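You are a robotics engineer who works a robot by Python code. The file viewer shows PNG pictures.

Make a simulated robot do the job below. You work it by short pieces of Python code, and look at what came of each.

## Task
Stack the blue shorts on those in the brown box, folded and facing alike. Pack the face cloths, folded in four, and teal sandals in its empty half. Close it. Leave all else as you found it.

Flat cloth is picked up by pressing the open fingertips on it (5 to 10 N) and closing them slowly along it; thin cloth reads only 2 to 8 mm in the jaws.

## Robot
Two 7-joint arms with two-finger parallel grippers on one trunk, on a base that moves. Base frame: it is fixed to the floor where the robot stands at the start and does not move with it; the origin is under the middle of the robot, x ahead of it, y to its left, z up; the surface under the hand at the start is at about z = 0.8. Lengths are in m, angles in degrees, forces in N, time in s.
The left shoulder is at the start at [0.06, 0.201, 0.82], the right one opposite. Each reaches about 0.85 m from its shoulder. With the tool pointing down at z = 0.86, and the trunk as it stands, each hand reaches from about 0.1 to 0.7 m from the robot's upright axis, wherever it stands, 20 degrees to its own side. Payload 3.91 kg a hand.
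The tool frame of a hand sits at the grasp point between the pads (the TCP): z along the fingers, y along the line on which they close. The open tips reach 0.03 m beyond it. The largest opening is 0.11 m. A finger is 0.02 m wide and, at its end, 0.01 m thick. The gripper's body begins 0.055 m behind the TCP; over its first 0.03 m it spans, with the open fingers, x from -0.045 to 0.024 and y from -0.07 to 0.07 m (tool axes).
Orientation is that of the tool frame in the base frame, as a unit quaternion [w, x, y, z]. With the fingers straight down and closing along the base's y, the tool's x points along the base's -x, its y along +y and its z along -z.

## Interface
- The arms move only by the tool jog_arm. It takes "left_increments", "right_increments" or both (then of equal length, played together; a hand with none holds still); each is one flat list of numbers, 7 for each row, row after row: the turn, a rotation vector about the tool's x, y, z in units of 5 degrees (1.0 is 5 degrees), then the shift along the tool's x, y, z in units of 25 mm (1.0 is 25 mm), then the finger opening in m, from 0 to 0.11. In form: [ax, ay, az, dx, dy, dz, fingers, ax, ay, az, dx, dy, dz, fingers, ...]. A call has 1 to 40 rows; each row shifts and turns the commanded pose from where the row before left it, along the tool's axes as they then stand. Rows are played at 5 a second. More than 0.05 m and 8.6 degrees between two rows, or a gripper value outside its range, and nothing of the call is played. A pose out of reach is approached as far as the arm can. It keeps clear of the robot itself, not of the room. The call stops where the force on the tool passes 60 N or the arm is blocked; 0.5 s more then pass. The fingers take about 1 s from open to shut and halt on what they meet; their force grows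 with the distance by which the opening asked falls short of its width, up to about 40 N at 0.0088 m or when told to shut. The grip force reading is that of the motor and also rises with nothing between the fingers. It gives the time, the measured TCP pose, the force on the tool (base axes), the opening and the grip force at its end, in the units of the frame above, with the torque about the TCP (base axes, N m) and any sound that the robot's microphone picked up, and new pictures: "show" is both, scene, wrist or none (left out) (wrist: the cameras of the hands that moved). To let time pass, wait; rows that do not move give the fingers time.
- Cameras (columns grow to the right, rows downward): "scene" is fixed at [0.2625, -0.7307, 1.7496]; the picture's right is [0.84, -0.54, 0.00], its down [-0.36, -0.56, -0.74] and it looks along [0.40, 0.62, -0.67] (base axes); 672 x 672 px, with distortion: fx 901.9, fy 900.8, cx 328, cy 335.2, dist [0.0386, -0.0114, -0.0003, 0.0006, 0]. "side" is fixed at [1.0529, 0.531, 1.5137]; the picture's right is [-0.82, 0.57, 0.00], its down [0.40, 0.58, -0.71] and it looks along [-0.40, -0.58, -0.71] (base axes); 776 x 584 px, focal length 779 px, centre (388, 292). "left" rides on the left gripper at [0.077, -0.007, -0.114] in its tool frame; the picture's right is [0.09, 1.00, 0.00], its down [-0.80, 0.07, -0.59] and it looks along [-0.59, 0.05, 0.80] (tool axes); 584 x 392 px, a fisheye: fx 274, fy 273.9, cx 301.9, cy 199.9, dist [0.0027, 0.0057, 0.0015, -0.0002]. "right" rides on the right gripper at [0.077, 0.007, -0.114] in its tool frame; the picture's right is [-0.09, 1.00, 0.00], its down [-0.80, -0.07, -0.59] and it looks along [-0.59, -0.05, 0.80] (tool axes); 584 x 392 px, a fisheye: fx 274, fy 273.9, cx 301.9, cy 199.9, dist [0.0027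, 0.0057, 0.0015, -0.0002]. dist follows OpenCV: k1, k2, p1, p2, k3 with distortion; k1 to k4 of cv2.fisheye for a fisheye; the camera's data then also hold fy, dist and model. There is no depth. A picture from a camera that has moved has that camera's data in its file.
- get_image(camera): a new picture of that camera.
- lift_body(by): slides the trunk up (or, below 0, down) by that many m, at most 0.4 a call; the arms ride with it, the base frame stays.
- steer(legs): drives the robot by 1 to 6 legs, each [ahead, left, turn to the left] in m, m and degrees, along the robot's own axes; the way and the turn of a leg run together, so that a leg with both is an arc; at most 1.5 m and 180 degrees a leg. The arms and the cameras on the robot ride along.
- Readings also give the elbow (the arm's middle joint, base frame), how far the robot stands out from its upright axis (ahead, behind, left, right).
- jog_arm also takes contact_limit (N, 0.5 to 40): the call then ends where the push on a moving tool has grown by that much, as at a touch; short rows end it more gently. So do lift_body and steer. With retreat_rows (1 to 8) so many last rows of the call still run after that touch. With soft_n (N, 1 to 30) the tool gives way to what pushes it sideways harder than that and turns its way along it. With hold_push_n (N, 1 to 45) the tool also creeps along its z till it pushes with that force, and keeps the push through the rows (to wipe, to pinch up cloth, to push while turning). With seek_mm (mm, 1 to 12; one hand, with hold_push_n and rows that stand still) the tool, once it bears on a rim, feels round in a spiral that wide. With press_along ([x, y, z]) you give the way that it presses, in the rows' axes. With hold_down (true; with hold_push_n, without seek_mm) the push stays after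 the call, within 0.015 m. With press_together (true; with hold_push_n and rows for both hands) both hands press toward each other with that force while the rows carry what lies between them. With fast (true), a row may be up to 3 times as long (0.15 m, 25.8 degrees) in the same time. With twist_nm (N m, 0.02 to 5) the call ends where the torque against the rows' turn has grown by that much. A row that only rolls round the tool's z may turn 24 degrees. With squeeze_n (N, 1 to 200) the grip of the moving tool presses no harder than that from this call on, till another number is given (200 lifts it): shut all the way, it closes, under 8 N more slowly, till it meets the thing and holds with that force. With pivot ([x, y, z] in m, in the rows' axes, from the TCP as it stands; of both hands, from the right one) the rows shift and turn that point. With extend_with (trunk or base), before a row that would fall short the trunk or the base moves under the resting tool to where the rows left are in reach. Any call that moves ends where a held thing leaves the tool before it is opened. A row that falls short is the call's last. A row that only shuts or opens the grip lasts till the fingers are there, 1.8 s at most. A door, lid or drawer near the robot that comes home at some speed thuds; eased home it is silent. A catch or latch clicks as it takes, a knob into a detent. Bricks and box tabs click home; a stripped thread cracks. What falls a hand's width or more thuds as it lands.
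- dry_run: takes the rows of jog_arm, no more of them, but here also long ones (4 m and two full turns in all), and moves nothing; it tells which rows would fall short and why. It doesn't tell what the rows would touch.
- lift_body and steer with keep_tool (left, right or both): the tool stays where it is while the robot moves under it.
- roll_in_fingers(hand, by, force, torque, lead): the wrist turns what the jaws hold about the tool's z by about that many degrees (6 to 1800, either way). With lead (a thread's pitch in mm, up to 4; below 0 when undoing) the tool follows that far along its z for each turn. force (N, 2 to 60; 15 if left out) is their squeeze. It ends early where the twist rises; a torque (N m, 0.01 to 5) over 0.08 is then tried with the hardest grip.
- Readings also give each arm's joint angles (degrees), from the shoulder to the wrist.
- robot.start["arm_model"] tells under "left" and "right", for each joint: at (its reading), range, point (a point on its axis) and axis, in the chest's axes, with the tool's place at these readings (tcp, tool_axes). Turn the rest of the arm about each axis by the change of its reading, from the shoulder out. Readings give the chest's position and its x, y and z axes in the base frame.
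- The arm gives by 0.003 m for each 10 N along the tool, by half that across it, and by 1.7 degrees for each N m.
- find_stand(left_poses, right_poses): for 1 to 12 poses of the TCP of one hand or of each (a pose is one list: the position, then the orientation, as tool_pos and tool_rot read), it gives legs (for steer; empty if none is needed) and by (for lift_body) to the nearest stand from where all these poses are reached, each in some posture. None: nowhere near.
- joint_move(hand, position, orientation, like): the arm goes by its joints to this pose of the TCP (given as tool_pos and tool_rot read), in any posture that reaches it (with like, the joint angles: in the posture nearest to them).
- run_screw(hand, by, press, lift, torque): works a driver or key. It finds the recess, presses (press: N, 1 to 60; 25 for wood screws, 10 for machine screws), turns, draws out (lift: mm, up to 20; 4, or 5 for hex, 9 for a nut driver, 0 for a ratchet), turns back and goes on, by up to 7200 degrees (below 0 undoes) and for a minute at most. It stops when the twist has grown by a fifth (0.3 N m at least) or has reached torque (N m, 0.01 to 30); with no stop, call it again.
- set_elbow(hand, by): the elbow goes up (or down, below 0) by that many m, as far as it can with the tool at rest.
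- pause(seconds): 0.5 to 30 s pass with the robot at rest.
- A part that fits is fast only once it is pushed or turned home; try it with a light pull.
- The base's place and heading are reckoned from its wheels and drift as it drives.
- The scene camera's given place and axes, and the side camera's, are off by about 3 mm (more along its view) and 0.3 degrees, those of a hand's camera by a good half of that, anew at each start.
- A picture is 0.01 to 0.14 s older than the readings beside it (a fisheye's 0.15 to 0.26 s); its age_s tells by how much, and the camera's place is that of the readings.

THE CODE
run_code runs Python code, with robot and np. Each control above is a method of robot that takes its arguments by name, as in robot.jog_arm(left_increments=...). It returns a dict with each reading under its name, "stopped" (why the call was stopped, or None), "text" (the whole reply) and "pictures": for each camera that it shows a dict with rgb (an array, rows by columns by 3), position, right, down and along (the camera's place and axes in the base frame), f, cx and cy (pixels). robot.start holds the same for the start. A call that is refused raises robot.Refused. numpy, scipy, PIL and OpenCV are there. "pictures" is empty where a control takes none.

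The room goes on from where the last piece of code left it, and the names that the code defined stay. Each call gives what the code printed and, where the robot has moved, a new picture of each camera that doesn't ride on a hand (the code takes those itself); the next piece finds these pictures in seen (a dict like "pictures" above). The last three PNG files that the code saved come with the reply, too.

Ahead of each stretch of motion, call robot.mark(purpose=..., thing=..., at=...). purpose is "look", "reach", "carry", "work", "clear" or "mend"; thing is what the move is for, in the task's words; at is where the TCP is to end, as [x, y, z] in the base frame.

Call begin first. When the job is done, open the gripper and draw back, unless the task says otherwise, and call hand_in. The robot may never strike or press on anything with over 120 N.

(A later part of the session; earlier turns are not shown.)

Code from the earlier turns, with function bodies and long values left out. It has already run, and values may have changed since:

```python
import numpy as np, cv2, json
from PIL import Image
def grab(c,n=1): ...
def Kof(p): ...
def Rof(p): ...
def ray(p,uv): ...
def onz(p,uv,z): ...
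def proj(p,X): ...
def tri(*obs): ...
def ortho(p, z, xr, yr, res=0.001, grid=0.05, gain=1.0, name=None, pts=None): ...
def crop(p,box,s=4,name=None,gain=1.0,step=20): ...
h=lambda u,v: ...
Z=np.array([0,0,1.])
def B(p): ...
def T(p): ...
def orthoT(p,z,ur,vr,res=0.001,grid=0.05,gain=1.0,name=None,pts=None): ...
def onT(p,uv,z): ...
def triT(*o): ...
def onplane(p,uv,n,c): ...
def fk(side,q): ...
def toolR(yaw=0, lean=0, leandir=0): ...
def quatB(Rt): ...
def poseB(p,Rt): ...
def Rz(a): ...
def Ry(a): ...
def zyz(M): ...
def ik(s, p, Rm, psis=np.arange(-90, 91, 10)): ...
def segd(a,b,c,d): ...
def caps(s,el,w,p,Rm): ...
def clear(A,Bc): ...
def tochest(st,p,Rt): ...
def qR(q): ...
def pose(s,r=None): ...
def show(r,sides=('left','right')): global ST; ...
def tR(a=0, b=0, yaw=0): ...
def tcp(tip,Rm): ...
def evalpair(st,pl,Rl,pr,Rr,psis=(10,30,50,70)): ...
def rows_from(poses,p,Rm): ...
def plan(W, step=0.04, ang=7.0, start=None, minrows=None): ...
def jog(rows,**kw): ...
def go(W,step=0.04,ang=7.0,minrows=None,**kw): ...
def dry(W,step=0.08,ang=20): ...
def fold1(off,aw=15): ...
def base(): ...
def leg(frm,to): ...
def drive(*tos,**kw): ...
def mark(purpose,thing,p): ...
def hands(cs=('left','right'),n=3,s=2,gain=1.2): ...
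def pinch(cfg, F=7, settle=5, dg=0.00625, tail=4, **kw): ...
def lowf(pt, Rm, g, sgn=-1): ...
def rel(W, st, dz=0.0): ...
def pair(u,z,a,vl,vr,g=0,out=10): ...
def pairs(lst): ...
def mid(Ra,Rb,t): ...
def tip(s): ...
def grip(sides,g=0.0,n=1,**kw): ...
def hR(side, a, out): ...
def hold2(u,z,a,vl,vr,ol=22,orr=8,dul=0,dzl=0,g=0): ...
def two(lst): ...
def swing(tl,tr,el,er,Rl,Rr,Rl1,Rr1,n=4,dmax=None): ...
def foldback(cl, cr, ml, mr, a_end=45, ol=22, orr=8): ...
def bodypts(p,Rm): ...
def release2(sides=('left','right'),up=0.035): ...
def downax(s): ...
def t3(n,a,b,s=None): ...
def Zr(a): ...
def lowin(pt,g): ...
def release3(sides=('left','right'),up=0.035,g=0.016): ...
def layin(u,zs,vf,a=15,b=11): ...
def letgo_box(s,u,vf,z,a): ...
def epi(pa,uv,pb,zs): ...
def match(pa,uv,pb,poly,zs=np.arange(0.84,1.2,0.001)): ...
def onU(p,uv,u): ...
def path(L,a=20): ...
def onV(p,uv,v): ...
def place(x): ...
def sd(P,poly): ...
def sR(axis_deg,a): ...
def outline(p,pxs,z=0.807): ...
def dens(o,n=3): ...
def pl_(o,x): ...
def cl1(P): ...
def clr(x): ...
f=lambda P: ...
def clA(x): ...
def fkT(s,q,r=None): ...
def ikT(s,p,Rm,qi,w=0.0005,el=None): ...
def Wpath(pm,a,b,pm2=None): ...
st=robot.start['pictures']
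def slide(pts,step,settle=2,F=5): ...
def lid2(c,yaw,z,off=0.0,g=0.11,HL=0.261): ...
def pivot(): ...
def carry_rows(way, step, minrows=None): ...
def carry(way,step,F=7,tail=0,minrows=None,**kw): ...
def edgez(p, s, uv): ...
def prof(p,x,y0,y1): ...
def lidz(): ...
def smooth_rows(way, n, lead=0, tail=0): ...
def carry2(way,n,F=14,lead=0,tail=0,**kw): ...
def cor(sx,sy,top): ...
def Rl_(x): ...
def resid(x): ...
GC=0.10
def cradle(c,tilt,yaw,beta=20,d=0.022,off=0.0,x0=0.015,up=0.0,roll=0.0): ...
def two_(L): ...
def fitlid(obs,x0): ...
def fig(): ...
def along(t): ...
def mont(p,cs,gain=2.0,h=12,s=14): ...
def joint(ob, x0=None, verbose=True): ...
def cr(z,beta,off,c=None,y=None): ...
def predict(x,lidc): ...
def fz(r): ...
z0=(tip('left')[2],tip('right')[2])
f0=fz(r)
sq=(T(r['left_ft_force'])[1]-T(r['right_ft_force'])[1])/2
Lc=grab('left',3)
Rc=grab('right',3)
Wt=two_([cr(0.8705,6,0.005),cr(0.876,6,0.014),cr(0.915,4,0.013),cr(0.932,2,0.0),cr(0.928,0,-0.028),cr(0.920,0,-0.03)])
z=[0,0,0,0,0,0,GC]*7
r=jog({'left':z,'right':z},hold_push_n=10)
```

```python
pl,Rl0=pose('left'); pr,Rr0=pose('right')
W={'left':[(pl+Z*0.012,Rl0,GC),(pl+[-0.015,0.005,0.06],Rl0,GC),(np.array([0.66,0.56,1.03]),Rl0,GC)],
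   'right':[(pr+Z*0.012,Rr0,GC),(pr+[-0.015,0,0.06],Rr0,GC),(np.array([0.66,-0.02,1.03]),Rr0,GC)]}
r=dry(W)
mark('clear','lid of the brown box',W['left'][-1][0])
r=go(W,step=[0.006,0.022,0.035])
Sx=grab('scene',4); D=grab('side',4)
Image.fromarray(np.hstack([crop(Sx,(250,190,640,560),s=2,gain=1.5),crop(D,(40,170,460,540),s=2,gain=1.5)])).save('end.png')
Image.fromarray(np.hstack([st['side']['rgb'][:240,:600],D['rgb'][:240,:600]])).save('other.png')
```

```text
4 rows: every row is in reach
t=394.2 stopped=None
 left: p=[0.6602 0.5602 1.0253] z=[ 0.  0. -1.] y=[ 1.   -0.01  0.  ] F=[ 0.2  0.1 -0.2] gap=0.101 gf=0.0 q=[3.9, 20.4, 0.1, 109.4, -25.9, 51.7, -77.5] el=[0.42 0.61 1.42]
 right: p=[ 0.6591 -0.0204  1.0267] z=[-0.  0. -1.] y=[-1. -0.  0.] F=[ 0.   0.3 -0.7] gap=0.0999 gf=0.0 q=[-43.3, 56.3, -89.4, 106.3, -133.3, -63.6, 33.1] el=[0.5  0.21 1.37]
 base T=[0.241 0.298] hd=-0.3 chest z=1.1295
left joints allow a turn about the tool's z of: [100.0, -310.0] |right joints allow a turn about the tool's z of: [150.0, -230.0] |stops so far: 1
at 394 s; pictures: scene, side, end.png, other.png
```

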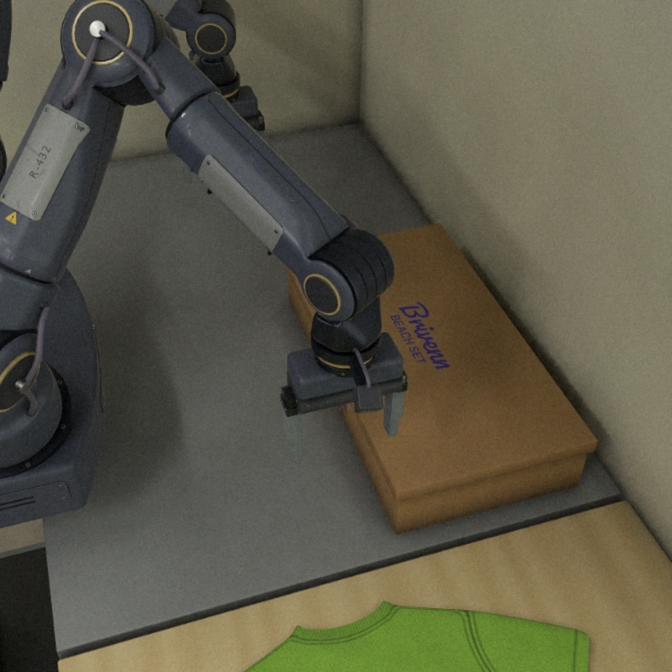

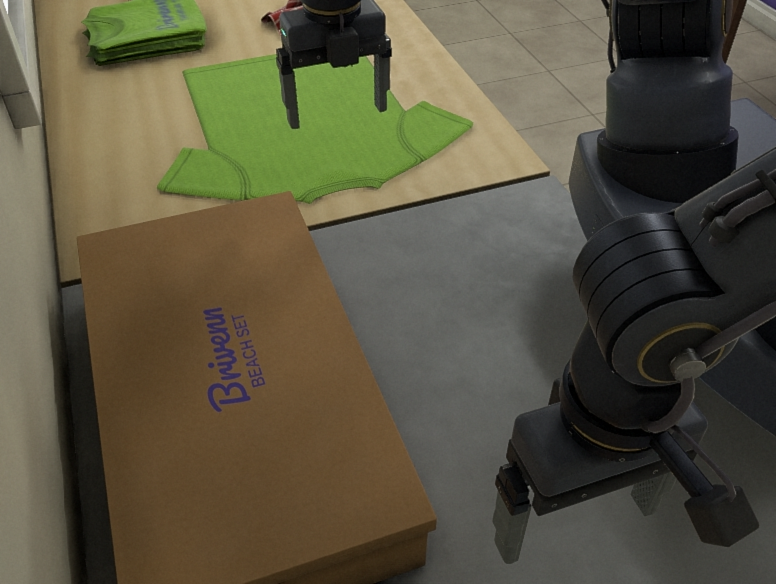

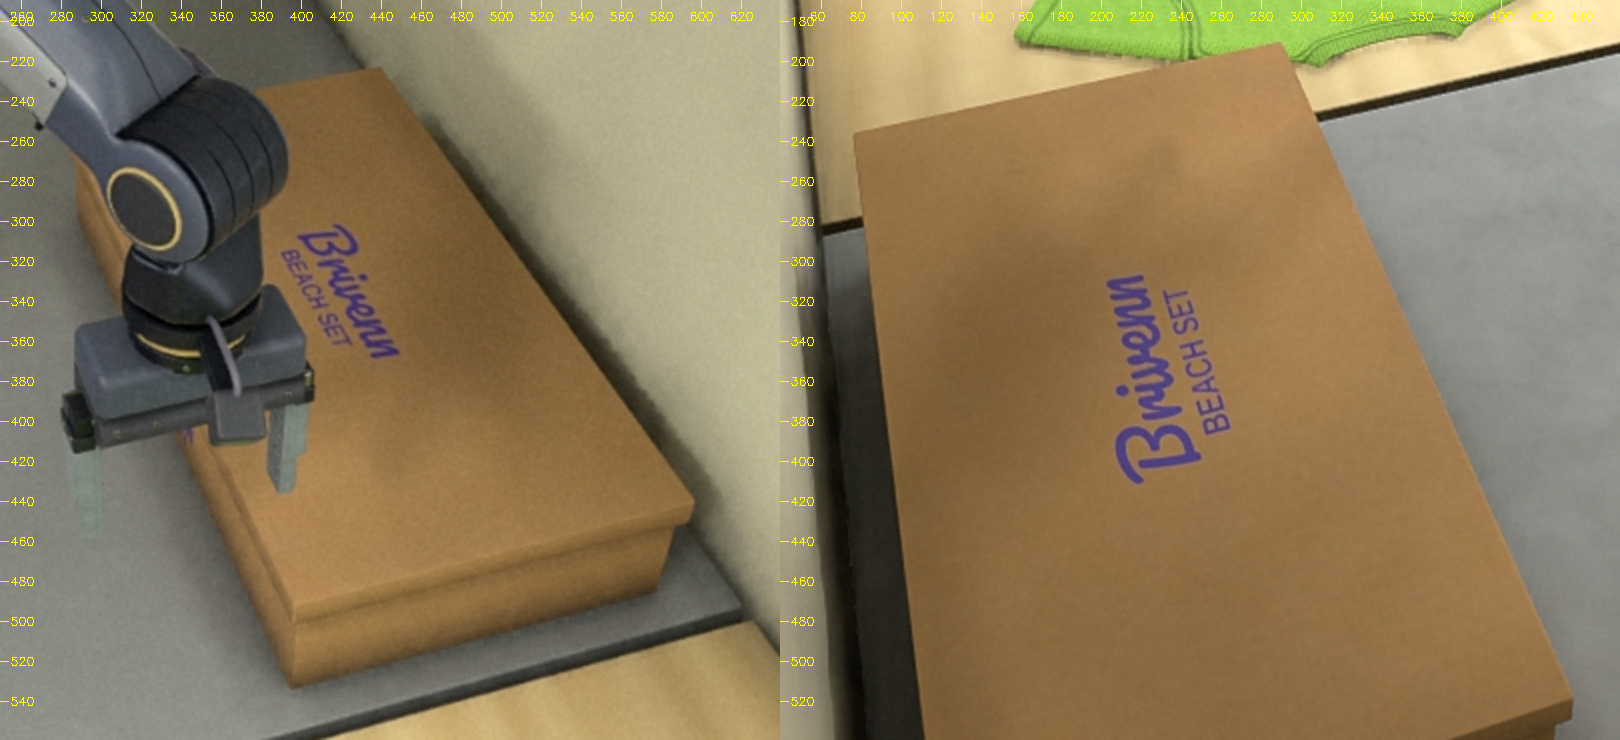

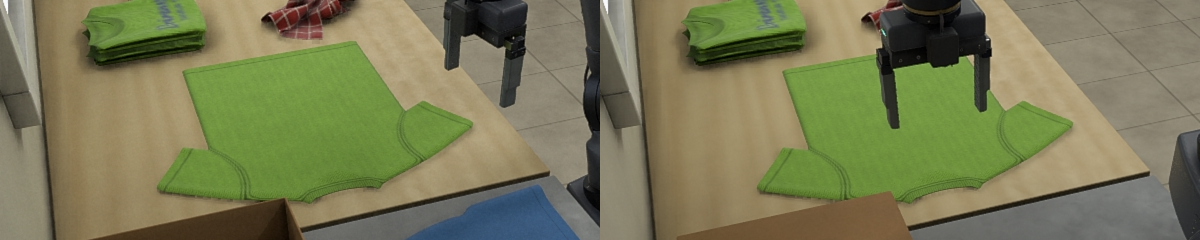

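Request:
hand_in()

```text
Handed in.
```

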